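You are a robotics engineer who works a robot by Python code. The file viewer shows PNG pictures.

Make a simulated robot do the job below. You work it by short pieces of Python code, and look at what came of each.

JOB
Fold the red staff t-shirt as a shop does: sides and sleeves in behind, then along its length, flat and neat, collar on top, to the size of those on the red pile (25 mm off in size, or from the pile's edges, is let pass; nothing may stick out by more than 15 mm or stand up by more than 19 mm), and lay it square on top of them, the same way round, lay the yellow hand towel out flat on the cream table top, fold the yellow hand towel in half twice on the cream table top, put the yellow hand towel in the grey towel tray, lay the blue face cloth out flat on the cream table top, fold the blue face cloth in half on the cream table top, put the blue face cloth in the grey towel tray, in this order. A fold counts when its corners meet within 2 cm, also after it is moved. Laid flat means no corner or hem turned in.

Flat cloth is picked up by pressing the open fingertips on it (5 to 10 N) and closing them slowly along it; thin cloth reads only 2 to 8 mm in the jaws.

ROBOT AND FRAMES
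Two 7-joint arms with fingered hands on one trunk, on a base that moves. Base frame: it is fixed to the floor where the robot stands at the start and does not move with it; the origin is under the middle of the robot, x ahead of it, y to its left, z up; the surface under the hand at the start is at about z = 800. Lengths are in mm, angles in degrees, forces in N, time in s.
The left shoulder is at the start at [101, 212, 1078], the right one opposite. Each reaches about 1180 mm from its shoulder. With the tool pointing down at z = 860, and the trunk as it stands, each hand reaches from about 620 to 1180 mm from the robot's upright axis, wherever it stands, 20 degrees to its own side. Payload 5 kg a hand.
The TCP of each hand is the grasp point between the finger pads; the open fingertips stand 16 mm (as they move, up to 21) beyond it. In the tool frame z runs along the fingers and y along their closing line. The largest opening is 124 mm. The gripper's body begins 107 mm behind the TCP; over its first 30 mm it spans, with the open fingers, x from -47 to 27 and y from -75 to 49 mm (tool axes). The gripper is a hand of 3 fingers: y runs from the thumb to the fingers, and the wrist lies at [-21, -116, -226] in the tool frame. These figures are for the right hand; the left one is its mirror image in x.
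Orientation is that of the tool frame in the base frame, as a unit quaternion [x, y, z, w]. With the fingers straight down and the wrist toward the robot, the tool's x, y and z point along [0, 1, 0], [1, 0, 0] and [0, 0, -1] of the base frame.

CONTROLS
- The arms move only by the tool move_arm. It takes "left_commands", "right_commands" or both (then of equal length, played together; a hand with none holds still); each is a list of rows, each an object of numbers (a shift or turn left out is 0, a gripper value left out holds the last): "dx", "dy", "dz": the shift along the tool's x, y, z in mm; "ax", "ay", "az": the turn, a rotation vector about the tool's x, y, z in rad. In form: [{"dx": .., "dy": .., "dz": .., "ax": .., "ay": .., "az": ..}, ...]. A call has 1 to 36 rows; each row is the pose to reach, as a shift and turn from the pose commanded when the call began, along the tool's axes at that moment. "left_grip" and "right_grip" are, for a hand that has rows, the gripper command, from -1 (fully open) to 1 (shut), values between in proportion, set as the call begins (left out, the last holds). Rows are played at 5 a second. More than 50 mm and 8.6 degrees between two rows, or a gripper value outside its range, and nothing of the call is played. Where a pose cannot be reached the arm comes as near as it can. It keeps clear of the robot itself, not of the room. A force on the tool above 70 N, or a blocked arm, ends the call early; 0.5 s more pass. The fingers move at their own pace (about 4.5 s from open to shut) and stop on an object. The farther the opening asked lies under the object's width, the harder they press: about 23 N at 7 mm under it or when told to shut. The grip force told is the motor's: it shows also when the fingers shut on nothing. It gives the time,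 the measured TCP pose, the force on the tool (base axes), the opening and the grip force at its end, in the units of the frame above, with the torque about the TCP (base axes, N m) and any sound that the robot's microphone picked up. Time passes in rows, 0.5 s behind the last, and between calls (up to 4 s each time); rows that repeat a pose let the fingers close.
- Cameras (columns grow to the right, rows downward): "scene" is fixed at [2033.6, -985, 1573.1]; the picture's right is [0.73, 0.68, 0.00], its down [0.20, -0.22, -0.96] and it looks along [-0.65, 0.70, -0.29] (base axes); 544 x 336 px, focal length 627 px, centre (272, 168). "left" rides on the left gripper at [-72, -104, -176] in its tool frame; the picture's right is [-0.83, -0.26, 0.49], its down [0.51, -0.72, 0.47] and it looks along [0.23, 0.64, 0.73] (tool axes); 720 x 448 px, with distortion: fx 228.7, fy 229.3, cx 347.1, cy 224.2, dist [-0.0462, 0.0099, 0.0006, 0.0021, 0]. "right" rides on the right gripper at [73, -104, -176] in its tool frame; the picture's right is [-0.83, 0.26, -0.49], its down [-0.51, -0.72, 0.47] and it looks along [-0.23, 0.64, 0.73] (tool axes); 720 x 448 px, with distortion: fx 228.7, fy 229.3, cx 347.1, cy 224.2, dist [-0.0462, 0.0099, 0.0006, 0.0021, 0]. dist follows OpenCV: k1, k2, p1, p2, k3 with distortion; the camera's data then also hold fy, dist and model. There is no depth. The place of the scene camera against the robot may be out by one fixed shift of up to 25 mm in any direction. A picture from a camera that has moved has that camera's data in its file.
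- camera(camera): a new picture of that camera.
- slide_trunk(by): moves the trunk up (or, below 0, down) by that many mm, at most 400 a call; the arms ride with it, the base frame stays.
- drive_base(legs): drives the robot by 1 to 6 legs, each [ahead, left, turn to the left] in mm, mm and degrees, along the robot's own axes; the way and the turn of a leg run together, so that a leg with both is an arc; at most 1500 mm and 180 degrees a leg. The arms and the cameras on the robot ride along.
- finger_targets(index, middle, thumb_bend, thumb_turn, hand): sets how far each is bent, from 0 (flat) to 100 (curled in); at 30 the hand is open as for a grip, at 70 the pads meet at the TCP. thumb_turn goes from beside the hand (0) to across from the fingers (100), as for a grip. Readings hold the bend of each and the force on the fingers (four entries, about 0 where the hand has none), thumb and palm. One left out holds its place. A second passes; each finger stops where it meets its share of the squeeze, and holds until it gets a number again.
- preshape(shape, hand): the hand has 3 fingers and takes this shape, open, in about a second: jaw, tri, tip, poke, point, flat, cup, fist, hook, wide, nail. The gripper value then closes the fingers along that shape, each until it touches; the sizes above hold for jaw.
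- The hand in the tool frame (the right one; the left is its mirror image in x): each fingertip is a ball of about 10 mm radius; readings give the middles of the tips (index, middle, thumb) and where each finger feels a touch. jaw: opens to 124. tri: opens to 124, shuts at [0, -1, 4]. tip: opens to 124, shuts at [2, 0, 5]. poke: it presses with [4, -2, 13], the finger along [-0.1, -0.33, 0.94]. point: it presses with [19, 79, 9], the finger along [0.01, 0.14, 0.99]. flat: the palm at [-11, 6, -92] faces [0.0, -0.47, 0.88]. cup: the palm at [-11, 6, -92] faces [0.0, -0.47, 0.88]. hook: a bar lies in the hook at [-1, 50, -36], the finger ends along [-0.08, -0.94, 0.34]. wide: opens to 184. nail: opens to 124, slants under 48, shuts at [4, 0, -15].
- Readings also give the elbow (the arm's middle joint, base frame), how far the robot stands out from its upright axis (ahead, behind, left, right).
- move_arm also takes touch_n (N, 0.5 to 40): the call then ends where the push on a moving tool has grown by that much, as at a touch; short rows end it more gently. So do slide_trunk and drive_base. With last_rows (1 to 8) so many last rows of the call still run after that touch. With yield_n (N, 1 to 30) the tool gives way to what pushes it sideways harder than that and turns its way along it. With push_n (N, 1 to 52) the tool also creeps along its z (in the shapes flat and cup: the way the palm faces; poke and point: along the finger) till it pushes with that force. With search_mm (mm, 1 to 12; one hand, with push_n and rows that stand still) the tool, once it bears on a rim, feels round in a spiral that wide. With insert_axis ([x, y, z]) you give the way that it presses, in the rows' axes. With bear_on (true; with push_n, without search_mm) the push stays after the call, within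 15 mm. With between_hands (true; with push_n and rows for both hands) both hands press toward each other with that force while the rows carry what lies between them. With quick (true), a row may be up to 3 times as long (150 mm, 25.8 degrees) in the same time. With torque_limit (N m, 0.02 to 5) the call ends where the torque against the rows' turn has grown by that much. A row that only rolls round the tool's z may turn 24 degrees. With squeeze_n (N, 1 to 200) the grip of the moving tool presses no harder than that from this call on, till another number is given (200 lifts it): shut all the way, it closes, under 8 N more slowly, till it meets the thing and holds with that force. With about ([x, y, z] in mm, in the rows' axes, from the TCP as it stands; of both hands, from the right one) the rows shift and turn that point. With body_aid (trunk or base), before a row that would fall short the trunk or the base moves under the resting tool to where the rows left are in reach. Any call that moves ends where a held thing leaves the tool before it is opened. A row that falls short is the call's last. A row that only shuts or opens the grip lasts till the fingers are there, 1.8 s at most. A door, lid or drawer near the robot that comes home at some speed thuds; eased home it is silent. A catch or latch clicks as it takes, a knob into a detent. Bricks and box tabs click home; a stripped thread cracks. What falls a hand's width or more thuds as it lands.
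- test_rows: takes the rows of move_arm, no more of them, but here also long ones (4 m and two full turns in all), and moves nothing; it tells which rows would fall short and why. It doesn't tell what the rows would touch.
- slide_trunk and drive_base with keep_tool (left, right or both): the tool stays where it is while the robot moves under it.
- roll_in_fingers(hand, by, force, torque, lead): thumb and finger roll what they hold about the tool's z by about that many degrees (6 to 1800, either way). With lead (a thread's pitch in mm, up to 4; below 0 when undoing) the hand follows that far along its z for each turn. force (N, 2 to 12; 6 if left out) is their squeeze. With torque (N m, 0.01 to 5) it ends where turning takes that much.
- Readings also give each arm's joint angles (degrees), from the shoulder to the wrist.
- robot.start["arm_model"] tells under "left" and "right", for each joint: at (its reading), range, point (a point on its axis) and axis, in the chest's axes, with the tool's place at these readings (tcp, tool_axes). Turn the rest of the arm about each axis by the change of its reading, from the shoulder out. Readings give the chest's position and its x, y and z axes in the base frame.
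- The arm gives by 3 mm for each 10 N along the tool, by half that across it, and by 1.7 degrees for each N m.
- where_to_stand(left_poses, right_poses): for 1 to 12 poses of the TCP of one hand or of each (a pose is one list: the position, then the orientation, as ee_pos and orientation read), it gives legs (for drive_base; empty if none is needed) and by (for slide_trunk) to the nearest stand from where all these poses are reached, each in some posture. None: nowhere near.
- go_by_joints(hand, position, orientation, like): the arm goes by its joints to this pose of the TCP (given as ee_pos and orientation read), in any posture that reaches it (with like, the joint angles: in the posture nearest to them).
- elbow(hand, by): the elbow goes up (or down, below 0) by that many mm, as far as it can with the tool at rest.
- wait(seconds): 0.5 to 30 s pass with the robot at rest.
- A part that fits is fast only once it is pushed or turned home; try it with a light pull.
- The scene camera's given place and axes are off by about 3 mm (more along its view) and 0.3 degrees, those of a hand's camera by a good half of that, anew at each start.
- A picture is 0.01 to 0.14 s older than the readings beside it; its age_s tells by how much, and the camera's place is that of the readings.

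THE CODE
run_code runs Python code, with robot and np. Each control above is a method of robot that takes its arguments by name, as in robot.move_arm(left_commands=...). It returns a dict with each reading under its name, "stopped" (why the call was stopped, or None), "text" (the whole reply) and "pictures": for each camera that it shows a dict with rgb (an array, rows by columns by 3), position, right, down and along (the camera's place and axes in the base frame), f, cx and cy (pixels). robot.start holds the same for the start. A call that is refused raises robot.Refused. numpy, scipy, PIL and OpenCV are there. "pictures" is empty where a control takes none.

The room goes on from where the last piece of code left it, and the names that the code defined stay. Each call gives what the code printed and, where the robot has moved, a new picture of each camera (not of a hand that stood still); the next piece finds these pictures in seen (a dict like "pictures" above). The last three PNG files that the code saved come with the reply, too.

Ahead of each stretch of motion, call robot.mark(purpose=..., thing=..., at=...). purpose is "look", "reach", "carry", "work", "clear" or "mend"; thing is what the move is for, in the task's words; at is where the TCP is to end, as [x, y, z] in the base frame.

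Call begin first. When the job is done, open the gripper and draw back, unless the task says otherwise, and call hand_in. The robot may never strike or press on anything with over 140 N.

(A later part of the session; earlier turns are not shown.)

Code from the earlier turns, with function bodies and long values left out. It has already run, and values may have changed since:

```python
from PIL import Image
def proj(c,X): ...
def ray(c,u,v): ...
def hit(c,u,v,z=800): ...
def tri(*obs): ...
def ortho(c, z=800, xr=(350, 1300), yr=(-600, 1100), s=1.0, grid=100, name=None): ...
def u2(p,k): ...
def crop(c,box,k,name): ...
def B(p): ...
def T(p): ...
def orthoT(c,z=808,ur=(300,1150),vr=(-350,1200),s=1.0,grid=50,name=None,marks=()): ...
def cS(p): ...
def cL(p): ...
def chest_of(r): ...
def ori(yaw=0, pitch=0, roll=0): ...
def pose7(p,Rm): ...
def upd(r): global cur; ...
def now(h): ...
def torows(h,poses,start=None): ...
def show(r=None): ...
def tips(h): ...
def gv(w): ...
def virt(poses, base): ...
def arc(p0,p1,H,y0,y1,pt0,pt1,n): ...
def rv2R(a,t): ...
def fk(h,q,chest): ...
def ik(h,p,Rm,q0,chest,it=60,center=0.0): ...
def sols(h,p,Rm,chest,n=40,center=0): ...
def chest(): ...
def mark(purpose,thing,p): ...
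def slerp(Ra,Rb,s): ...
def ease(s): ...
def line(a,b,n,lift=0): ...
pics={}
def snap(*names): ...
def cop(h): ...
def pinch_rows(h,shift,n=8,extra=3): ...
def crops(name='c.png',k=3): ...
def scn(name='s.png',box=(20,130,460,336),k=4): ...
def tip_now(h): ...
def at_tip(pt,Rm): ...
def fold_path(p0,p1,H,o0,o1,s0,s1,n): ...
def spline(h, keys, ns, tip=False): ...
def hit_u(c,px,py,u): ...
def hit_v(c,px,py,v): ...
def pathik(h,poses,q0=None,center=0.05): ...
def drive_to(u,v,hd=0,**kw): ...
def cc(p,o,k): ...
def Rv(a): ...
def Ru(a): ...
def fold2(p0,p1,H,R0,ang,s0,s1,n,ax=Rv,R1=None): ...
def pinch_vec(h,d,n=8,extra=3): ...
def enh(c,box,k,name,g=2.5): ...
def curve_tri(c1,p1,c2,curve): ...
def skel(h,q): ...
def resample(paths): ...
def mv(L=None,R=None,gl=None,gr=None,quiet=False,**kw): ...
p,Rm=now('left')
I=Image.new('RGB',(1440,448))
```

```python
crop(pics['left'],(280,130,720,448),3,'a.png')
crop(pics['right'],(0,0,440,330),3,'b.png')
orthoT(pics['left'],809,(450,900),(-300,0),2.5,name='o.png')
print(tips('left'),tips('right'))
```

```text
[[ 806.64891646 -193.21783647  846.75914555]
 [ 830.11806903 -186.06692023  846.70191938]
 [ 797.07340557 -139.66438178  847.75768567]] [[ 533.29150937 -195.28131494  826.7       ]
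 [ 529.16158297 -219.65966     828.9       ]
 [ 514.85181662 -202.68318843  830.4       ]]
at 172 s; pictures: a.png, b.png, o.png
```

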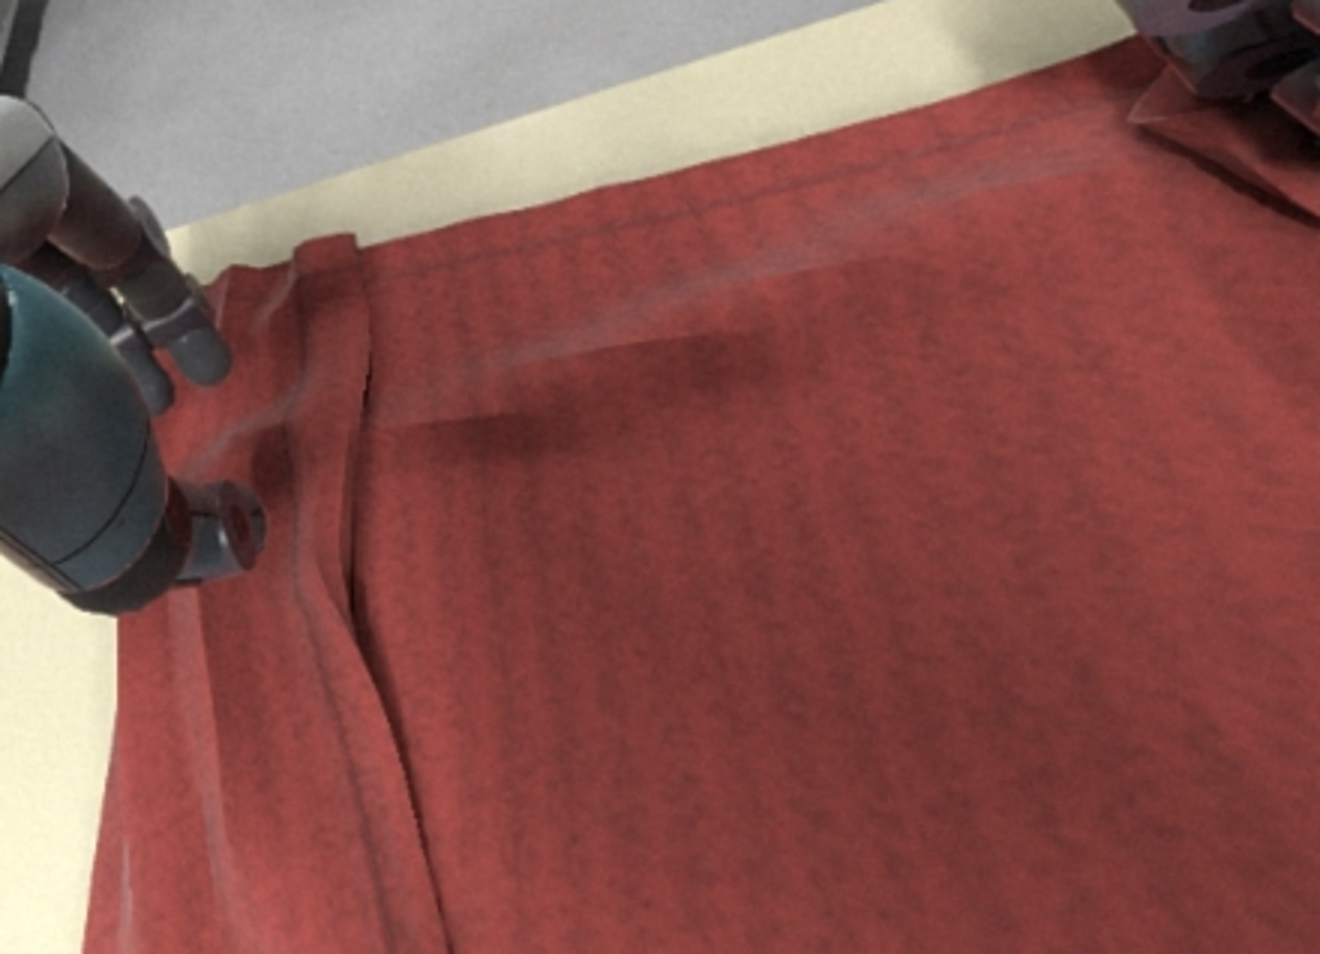

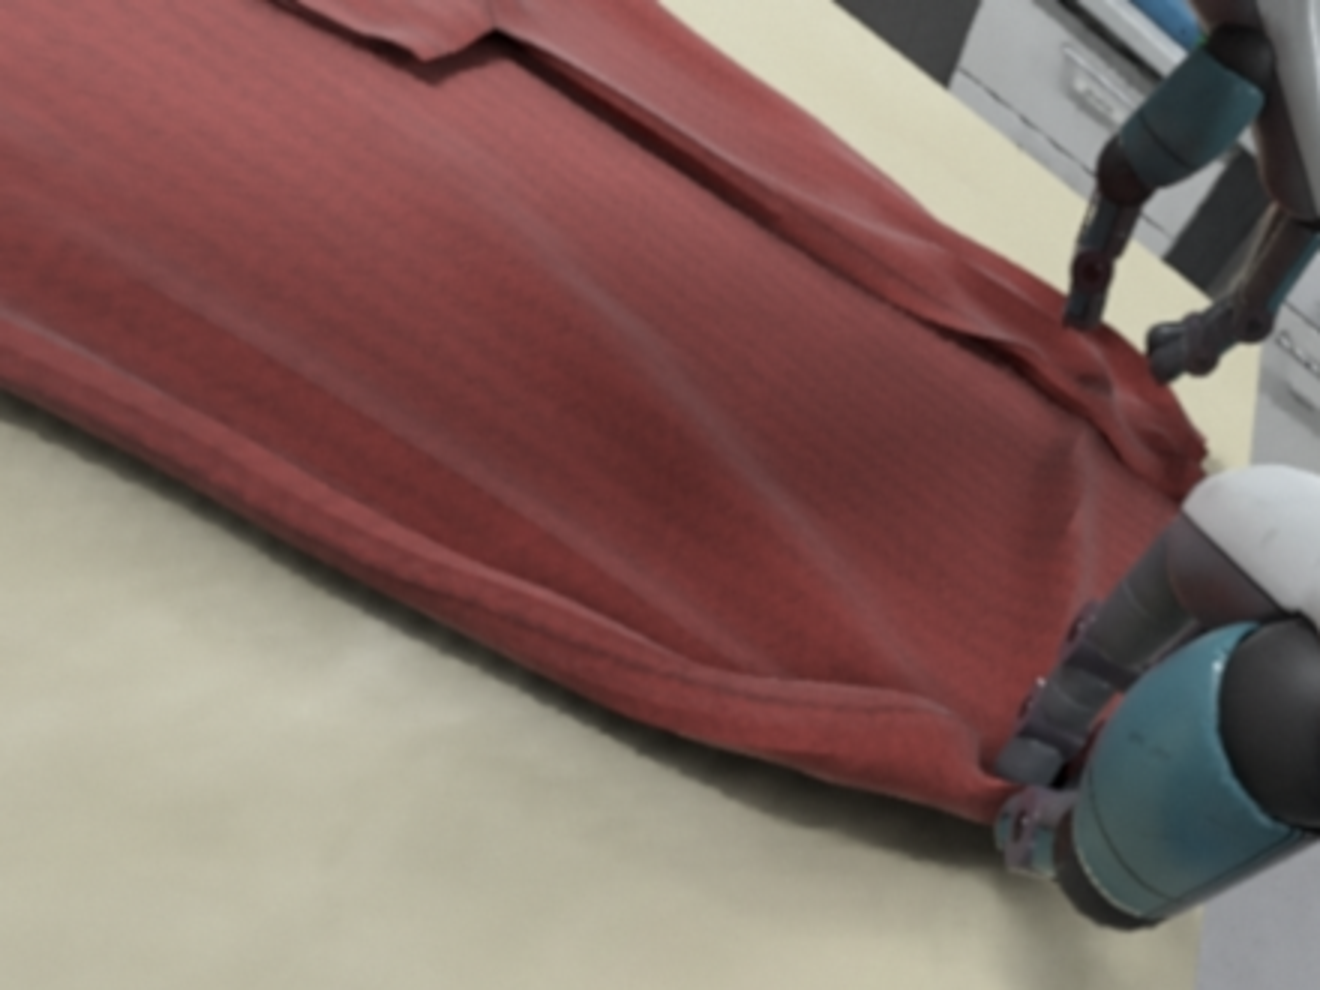

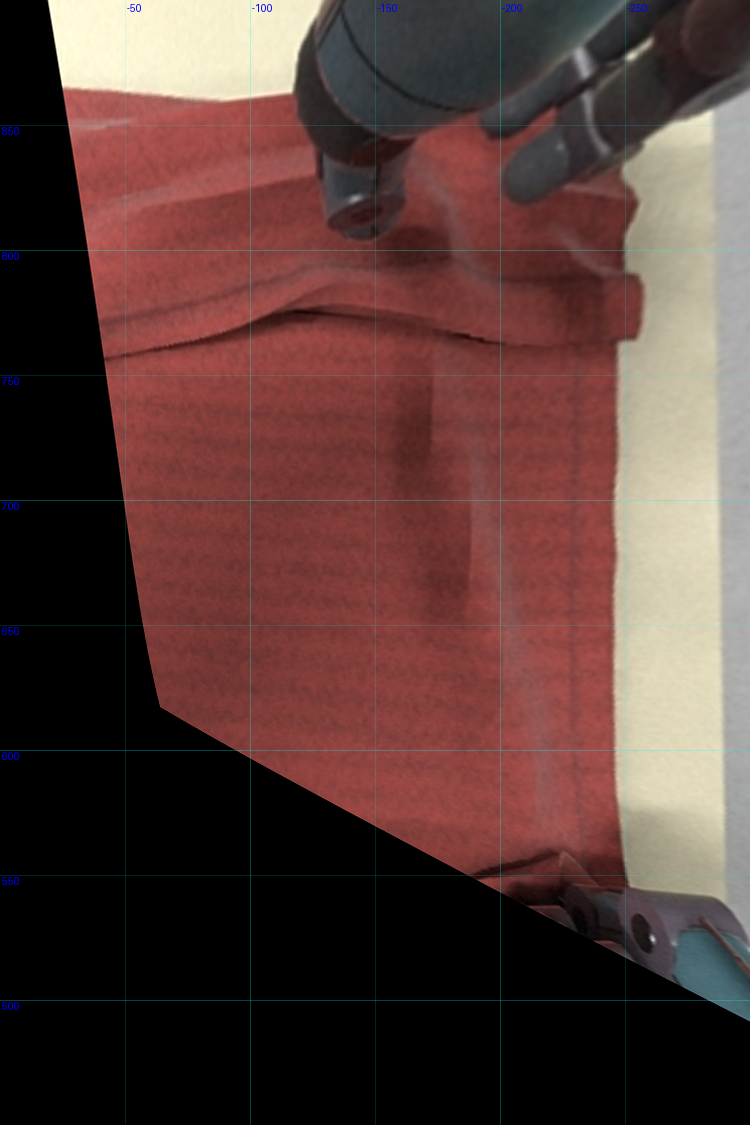

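```python
R70=now('left')[1]
keys=[((816,-190,836),R70),((811,-190,829.5),R70),((752,-190,827),R70),((722,-160,865),R70),((560,100,930),ori(-80)),((445,255,900),ori(-85))]
P=spline('left',keys,[2,1,4,2,8,7])
for x in pathik('left',P)[::3]: print(x)
t=robot.test_rows(left_commands=torows('left',P)); print(t['text'])
```

```text
([92, 7, -77, 61, 80, -53, -23], np.float64(0.0), [495.0, 266.0, 1101.0])
([89, 6, -75, 62, 76, -53, -22], np.float64(0.0), [488.0, 257.0, 1083.0])
([87, 10, -75, 72, 70, -54, -14], np.float64(0.0), [478.0, 288.0, 1066.0])
([87, 19, -73, 88, 69, -59, -7], np.float64(0.0), [466.0, 363.0, 1074.0])
([86, 33, -71, 105, 73, -62, -9], np.float64(0.0), [425.0, 469.0, 1085.0])
([83, 47, -68, 117, 81, -62, -17], np.float64(0.0), [355.0, 569.0, 1108.0])
([79, 61, -66, 125, 87, -59, -26], np.float64(0.0), [273.0, 640.0, 1134.0])
([72, 73, -64, 129, 94, -55, -38], np.float64(0.0), [185.0, 689.0, 1173.0])
every row is in reach
left fingertips at the last pose, as now bent (base frame): [[406.0, 282.0, 895.0], [430.0, 286.0, 895.0], [404.0, 336.0, 896.0]]
at 172 s; pictures: scene
```

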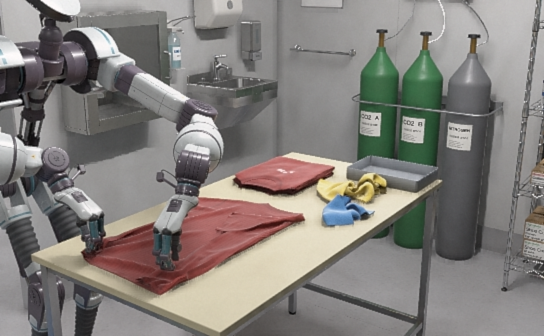

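```python
mark('work','red staff t-shirt: smooth the far flap',(752,-190,827))
mv(L=P[:9],quiet=True)
mark('reach','red staff t-shirt: near sleeve tip',(445,255,900))
mv(L=P[9:])
snap()
orthoT(pics['scene'],809,(330,1100),(-330,620),1.4,name='o.png')
orthoT(pics['left'],809,(350,950),(-300,480),1.7,name='a.png')
crop(pics['right'],(0,0,440,330),3,'b.png')
```

```text
t 178.5 stopped: None
  left [445.7 254.4 899.6] F [0.0, 0.0, -0.1] w 32.7 g 0.0 q [80, 78, -75, 130, 97, -51, -42] elb [ 168.  699. 1205.]
  right [ 520.4 -203.9  831.2] F [0.3, 0.7, 0.5] w 4.9 g 22.9 q [96, 68, -105, 135, 23, -66, 86] elb [ 247. -614. 1200.]
at 178 s; pictures: scene, left, o.png, a.png, b.png
```

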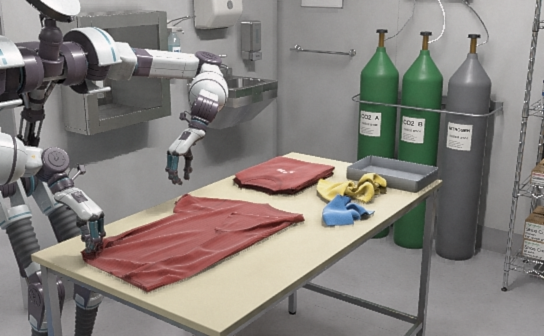

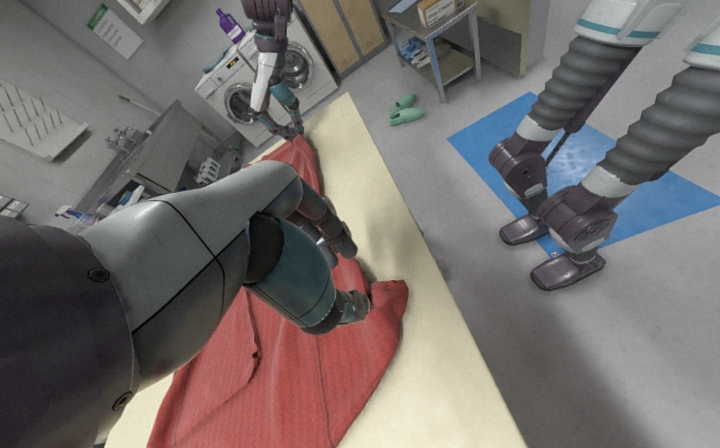

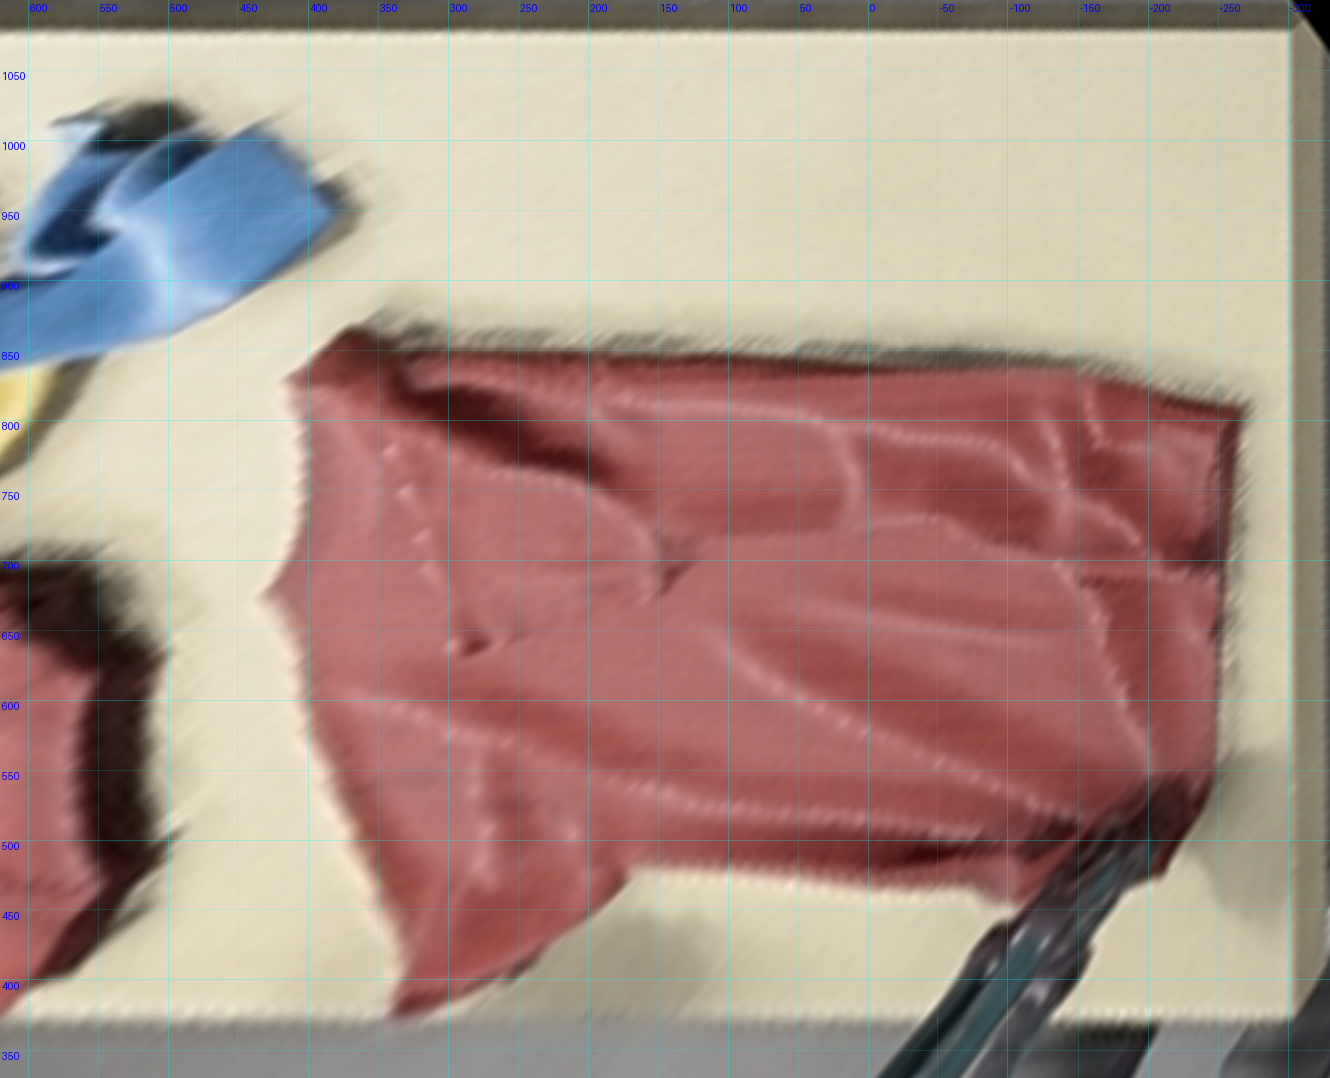

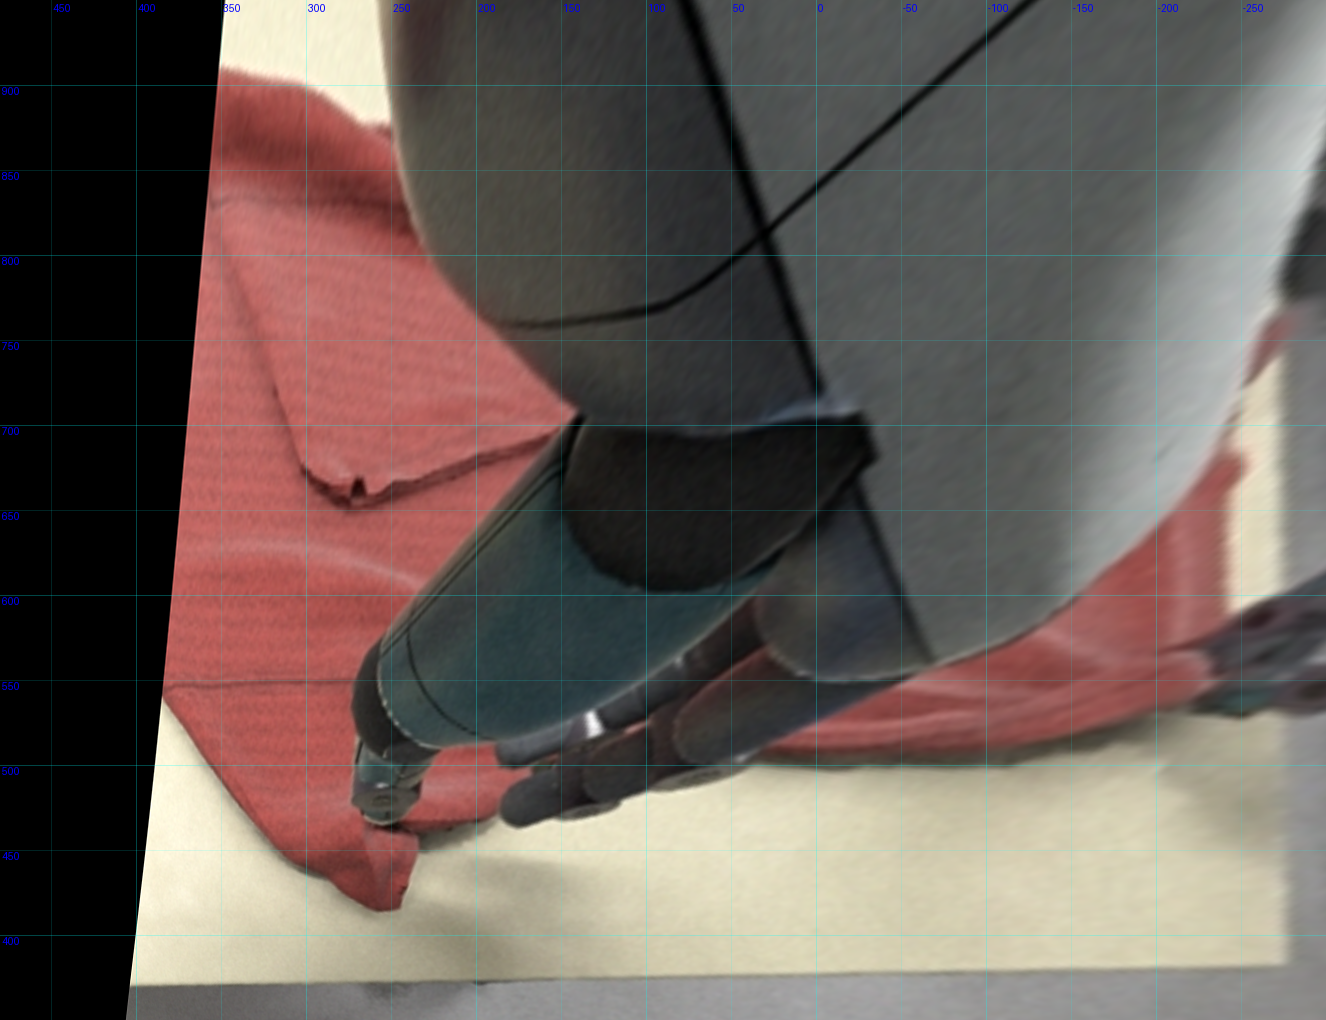

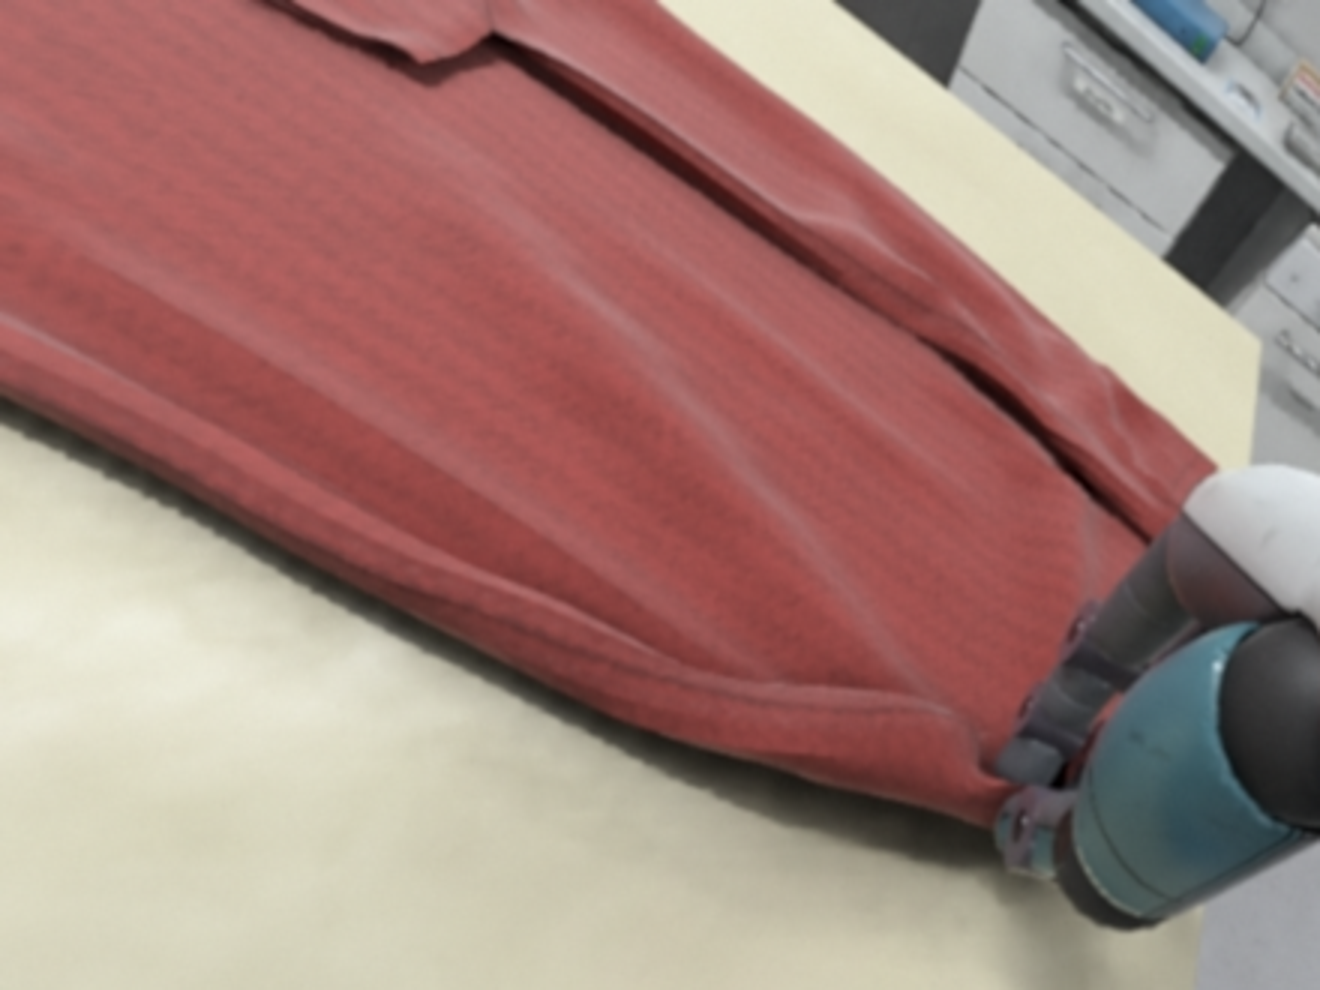

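```python
crop(pics['left'],(290,230,450,448),5,'a.png')
crop(pics['scene'],(150,180,250,230),12,'b.png')
S1=dict(pics)
```

```text
at 178 s; pictures: a.png, b.png
```

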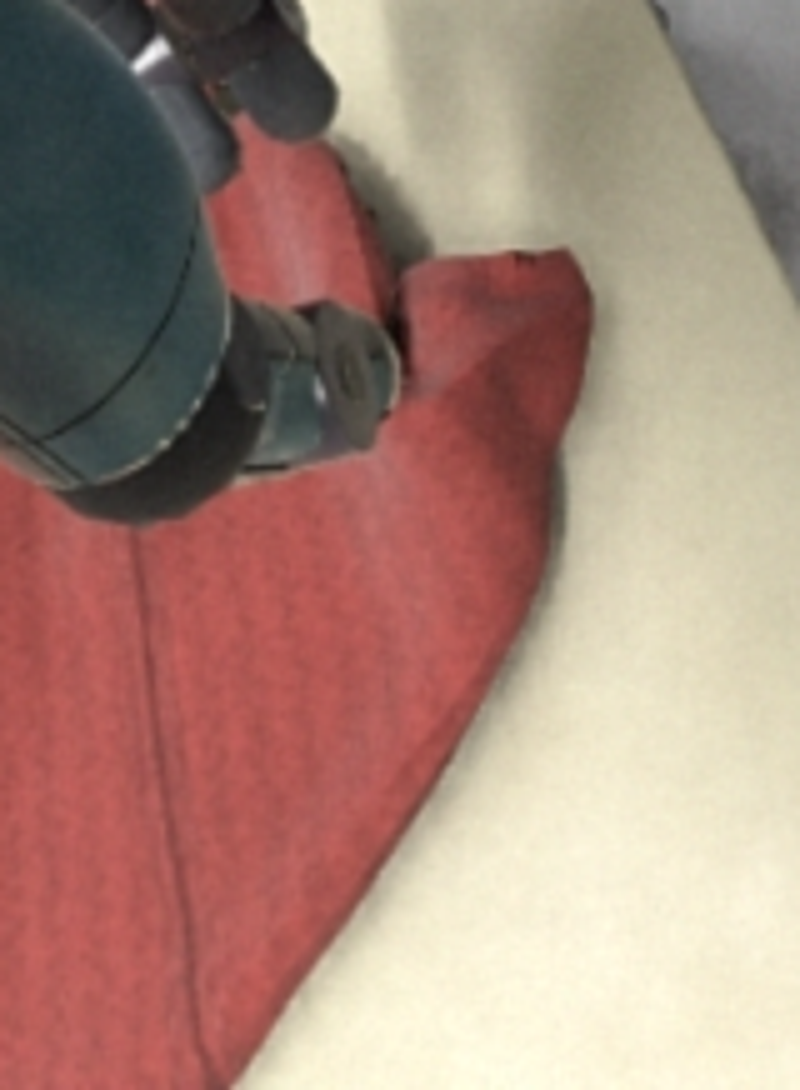

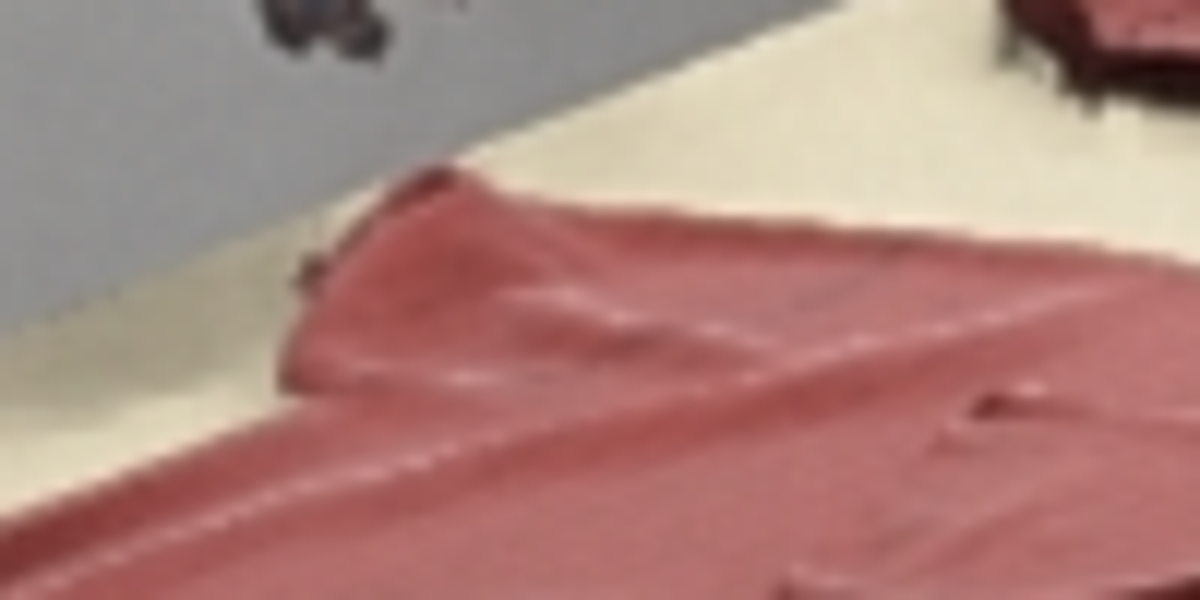

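```python
mark('reach','red staff t-shirt: near sleeve tip',(426,254,822))
P=spline('left',[((426,255,852),ori(-88,-0.5))],[4])
mv(L=P,gl=gv(38))
print(tips('left'))
crop(pics['left'],(290,200,490,420),5,'a.png')
orthoT(pics['left'],809,(350,600),(100,400),4,name='o.png',marks=tips('left'))
```

```text
t 179.6 stopped: None
  left [425.4 254.8 851.8] F [-0.1, -0.1, -0.3] w 36.9 g 0.1 q [78, 77, -80, 129, 94, -48, -47] elb [ 170.  697. 1196.]
  right [ 520.3 -203.9  831.2] F [0.2, 0.7, 0.4] w 4.9 g 22.7 q [96, 68, -105, 135, 23, -66, 86] elb [ 247. -614. 1200.]
[[416.89057737 226.63477694 846.54312479]
 [440.92317336 226.01567513 846.3980625 ]
 [424.88993542 285.32139295 847.3865535 ]]
at 180 s; pictures: scene, left, a.png, o.png
```

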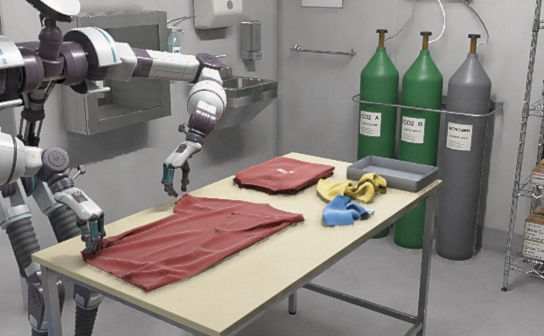

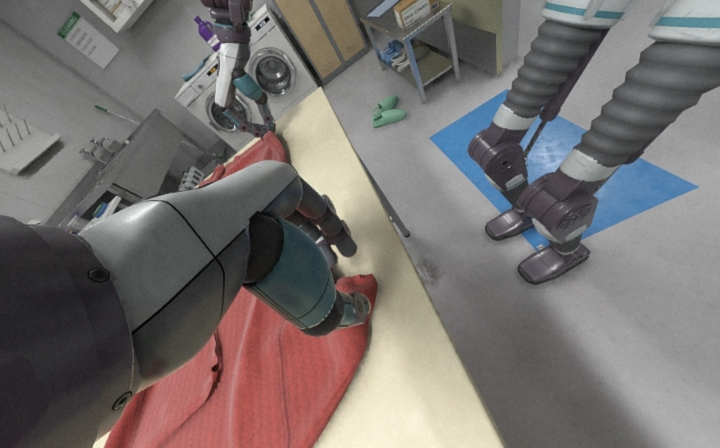

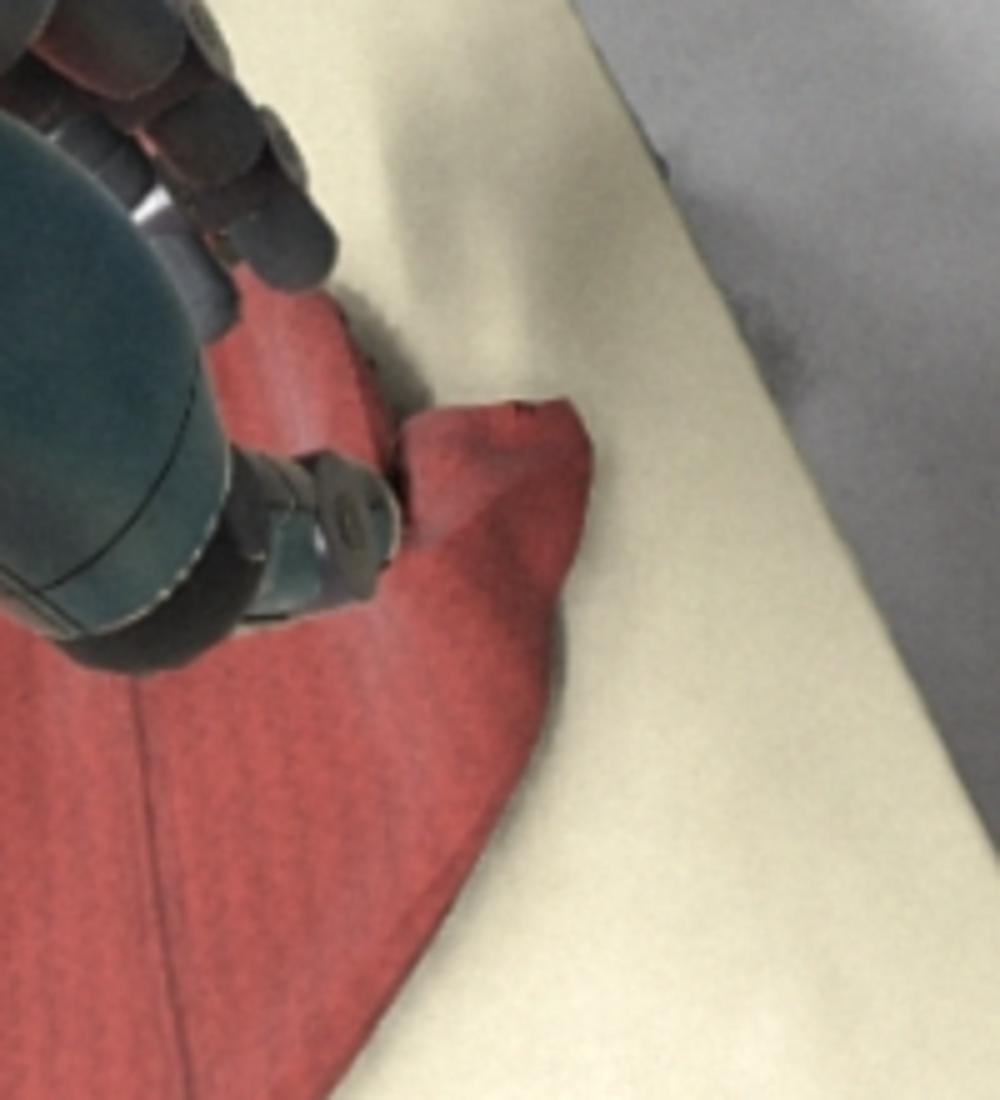

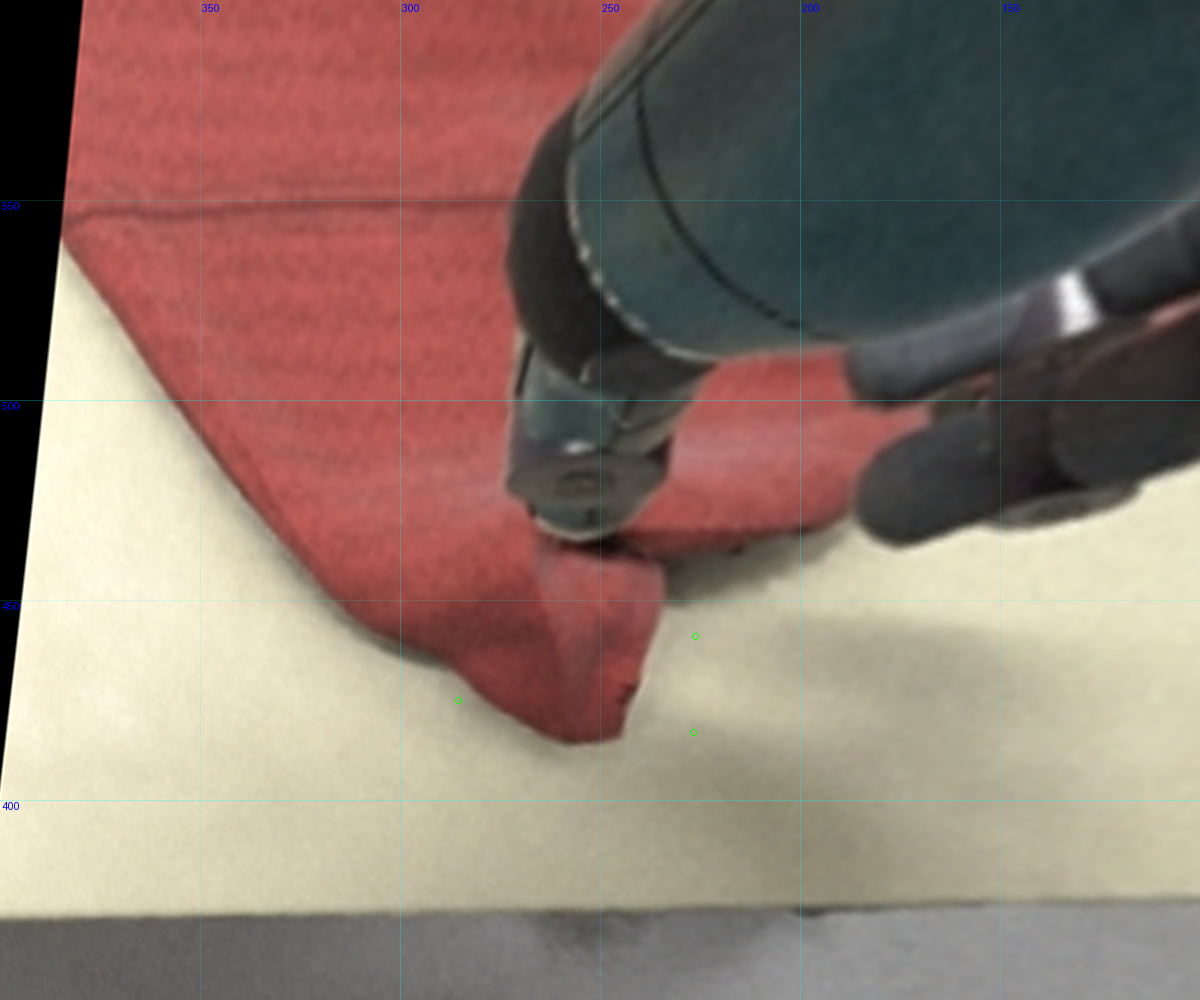

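```python
snap()
crop(pics['left'],(290,200,490,420),5,'a.png')
orthoT(pics['left'],809,(350,600),(100,400),4,name='o.png',marks=tips('left'))
```

```text
at 180 s; pictures: a.png, o.png
```

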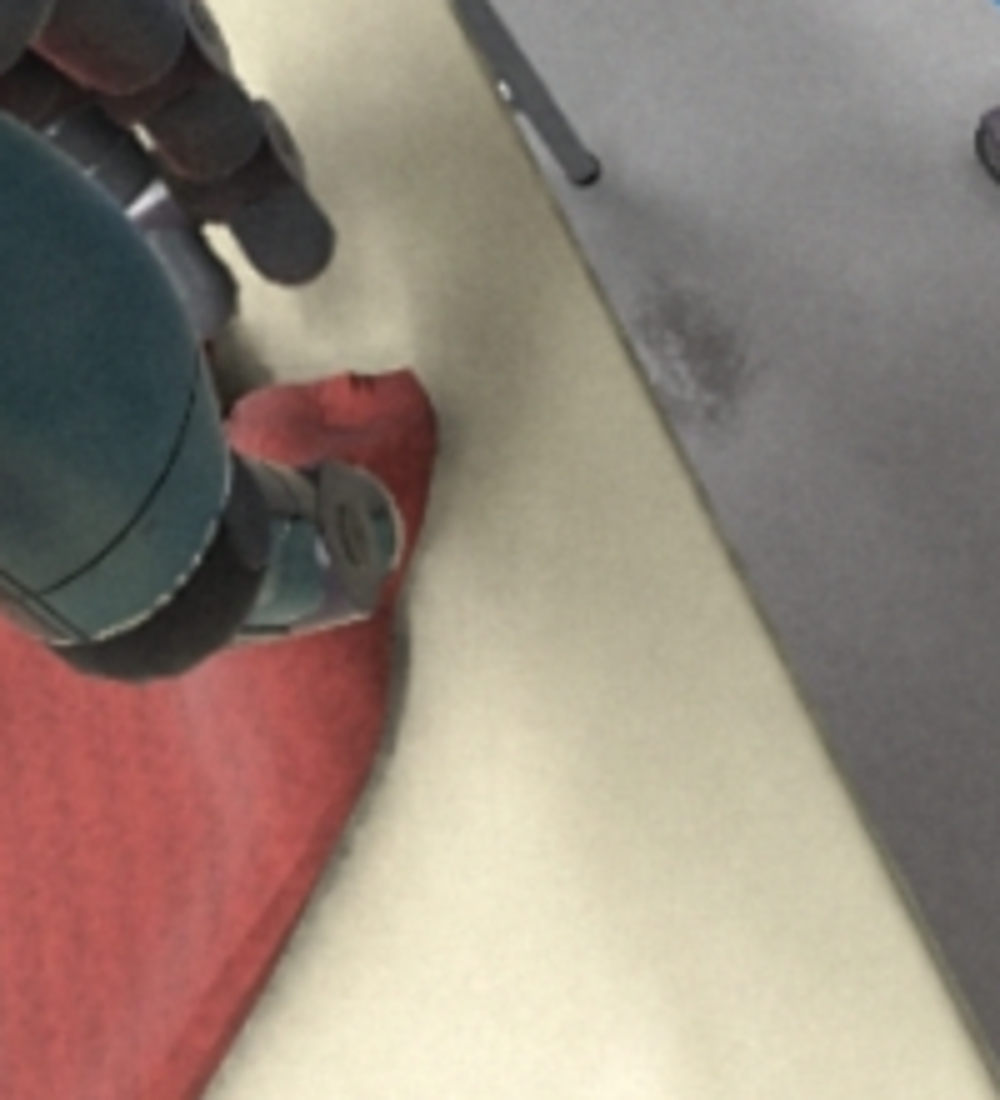

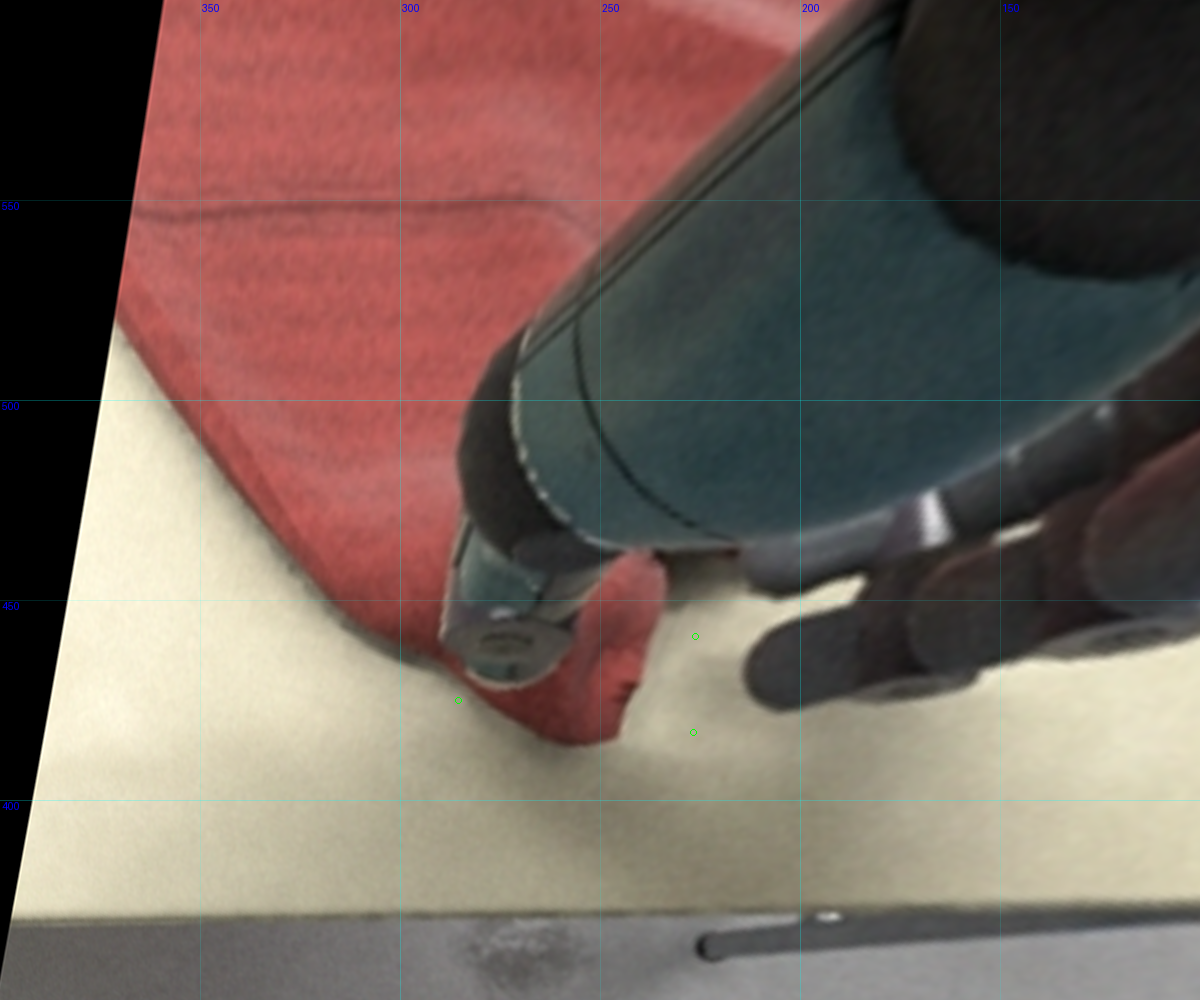

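```python
sc=pics['scene']; L1=S1['left']; L2=pics['left']
for ps,p1,p2 in [((450,168),(570,400),(412,372)),((450,168),(592,460),(437,425)),((310,265),(410,420),(235,402)),((283,380),(335,290),None)]:
    obs=[(sc,*cc(ps,(150,180),12)),(L1,*cc(p1,(290,200),5))]
    if p2: obs.append((L2,*cc(p2,(290,200),5)))
    X,e=tri(*obs); print(T(X).round(0),e)
for p1,p2 in [((570,400),(412,372)),((525,407),(362,381)),((410,420),(235,402))]:
    X,e=tri((L1,*cc(p1,(290,200),5)),(L2,*cc(p2,(290,200),5))); print(T(X).round(0),e)
```

```text
[416. 268. 839.] [np.float64(22.8), np.float64(11.8), np.float64(11.4)]
[415. 277. 835.] [np.float64(17.5), np.float64(8.0), np.float64(9.8)]
[445. 235. 823.] [np.float64(16.9), np.float64(8.2), np.float64(8.7)]
[465. 186. 807.] [np.float64(4.8), np.float64(4.8)]
[416. 244. 805.] [np.float64(0.4), np.float64(0.4)]
[426. 244. 810.] [np.float64(0.3), np.float64(0.3)]
[452. 241. 822.] [np.float64(0.3), np.float64(0.3)]
at 180 s; pictures: none, as the robot has not moved
```

```python
RL=ori(-88,-0.5)
mv(L=spline('left',[((427,253,823),RL)],[3]),quiet=True)
mv(L=pinch_vec('left',(0,0,0),3,2),push_n=5)
mv(L=pinch_vec('left',(0,0,0),8,2),gl=1,push_n=5)
snap(); crop(pics['left'],(290,200,490,420),5,'a.png'); print(tips('left'))
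```

```text
t 181.9 stopped: None
  left [426.8 253.1 817.1] F [0.0, 0.6, 5.6] w 37.2 g 0.0 q [76, 75, -81, 127, 92, -46, -48] elb [ 177.  692. 1181.]
  right [ 520.  -204.1  831.4] F [0.2, 1.0, 0.4] w 4.9 g 23.2 q [96, 68, -105, 135, 23, -66, 86] elb [ 247. -614. 1200.]
t 186.1 stopped: None
  left [426.3 253.6 816.9] F [-0.9, 0.8, 5.2] w 0.0 g 22.9 q [76, 75, -81, 127, 92, -46, -47] elb [ 177.  692. 1181.]
  right [ 520.  -204.   831.4] F [0.2, 0.9, 0.5] w 4.9 g 22.2 q [96, 68, -105, 135, 23, -66, 86] elb [ 247. -614. 1200.]
[[421.49638219 251.56456956 812.88245448]
 [443.73076148 250.75069536 812.14084409]
 [428.24000389 263.37117966 813.31549519]]
at 186 s; pictures: scene, left, a.png
```

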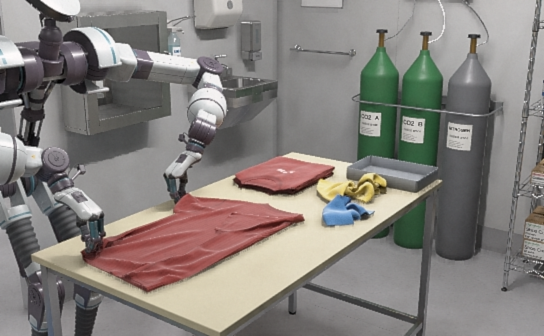

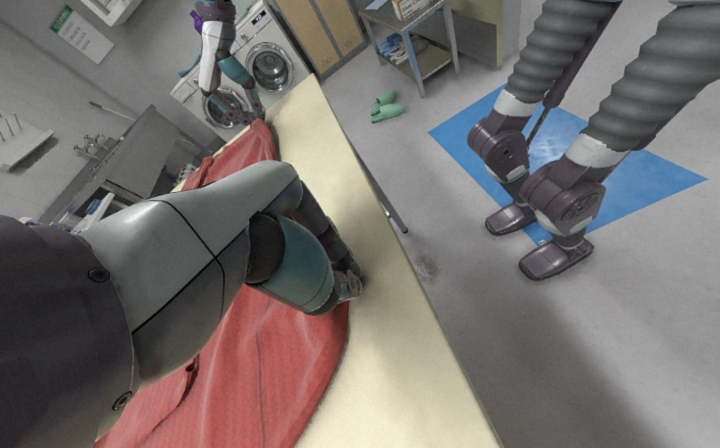

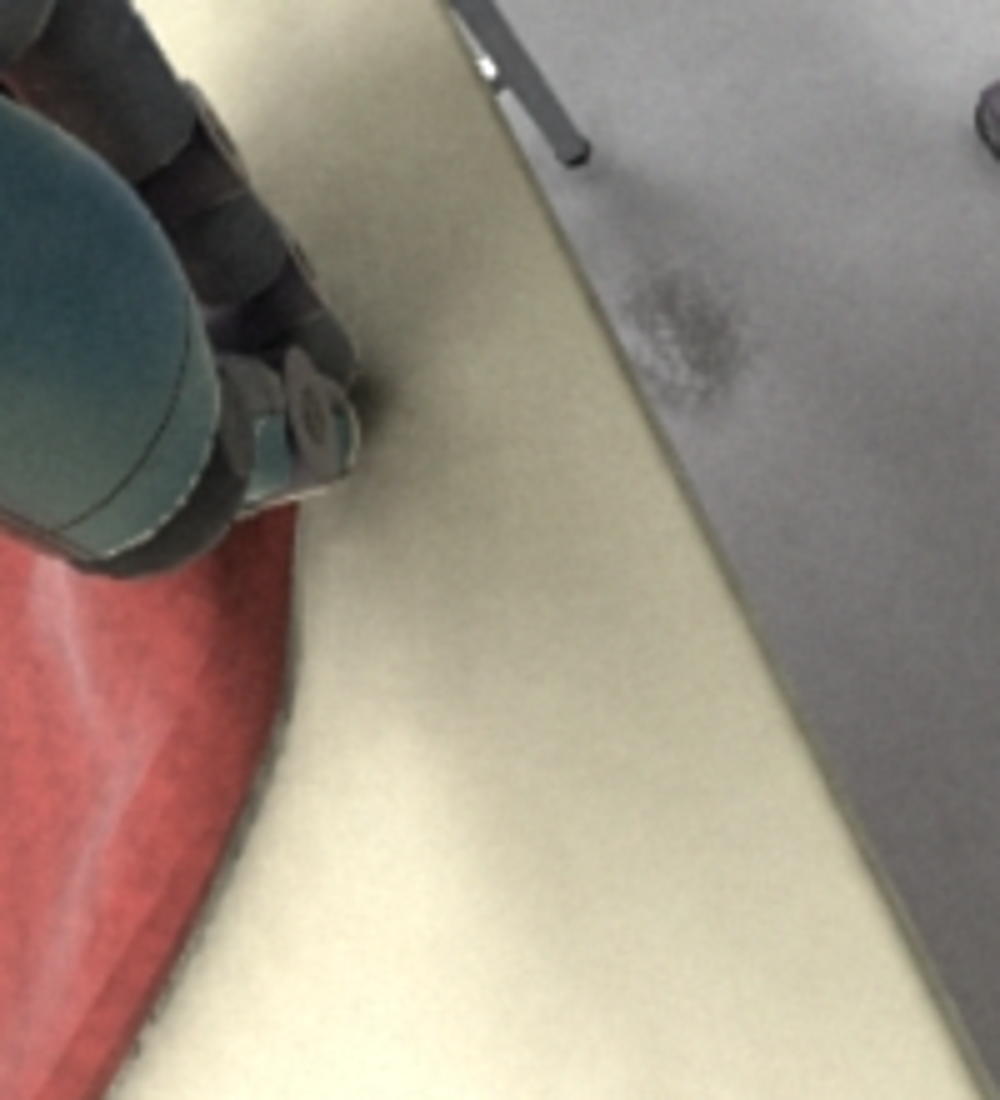

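```python
mark('work','red staff t-shirt: fold the near side and sleeve in',(815,280,835))
mv(L=spline('left',[((402,276,866),RL)],[5]))
snap(); crop(pics['left'],(150,150,450,448),3,'a.png'); crop(pics['scene'],(70,170,320,300),6,'b.png')
orthoT(pics['scene'],809,(330,1000),(-330,520),1.4,name='o.png')
```

```text
t 187.4 stopped: None
  left [402.3 276.1 864. ] F [0.2, -0.4, -0.4] w 0.0 g 23.2 q [77, 82, -78, 132, 96, -47, -48] elb [ 137.  708. 1217.]
  right [ 520.  -204.   831.5] F [0.2, 0.6, 0.4] w 4.9 g 23.2 q [96, 68, -105, 135, 23, -66, 86] elb [ 247. -614. 1200.]
at 188 s; pictures: scene, left, a.png, b.png, o.png
```

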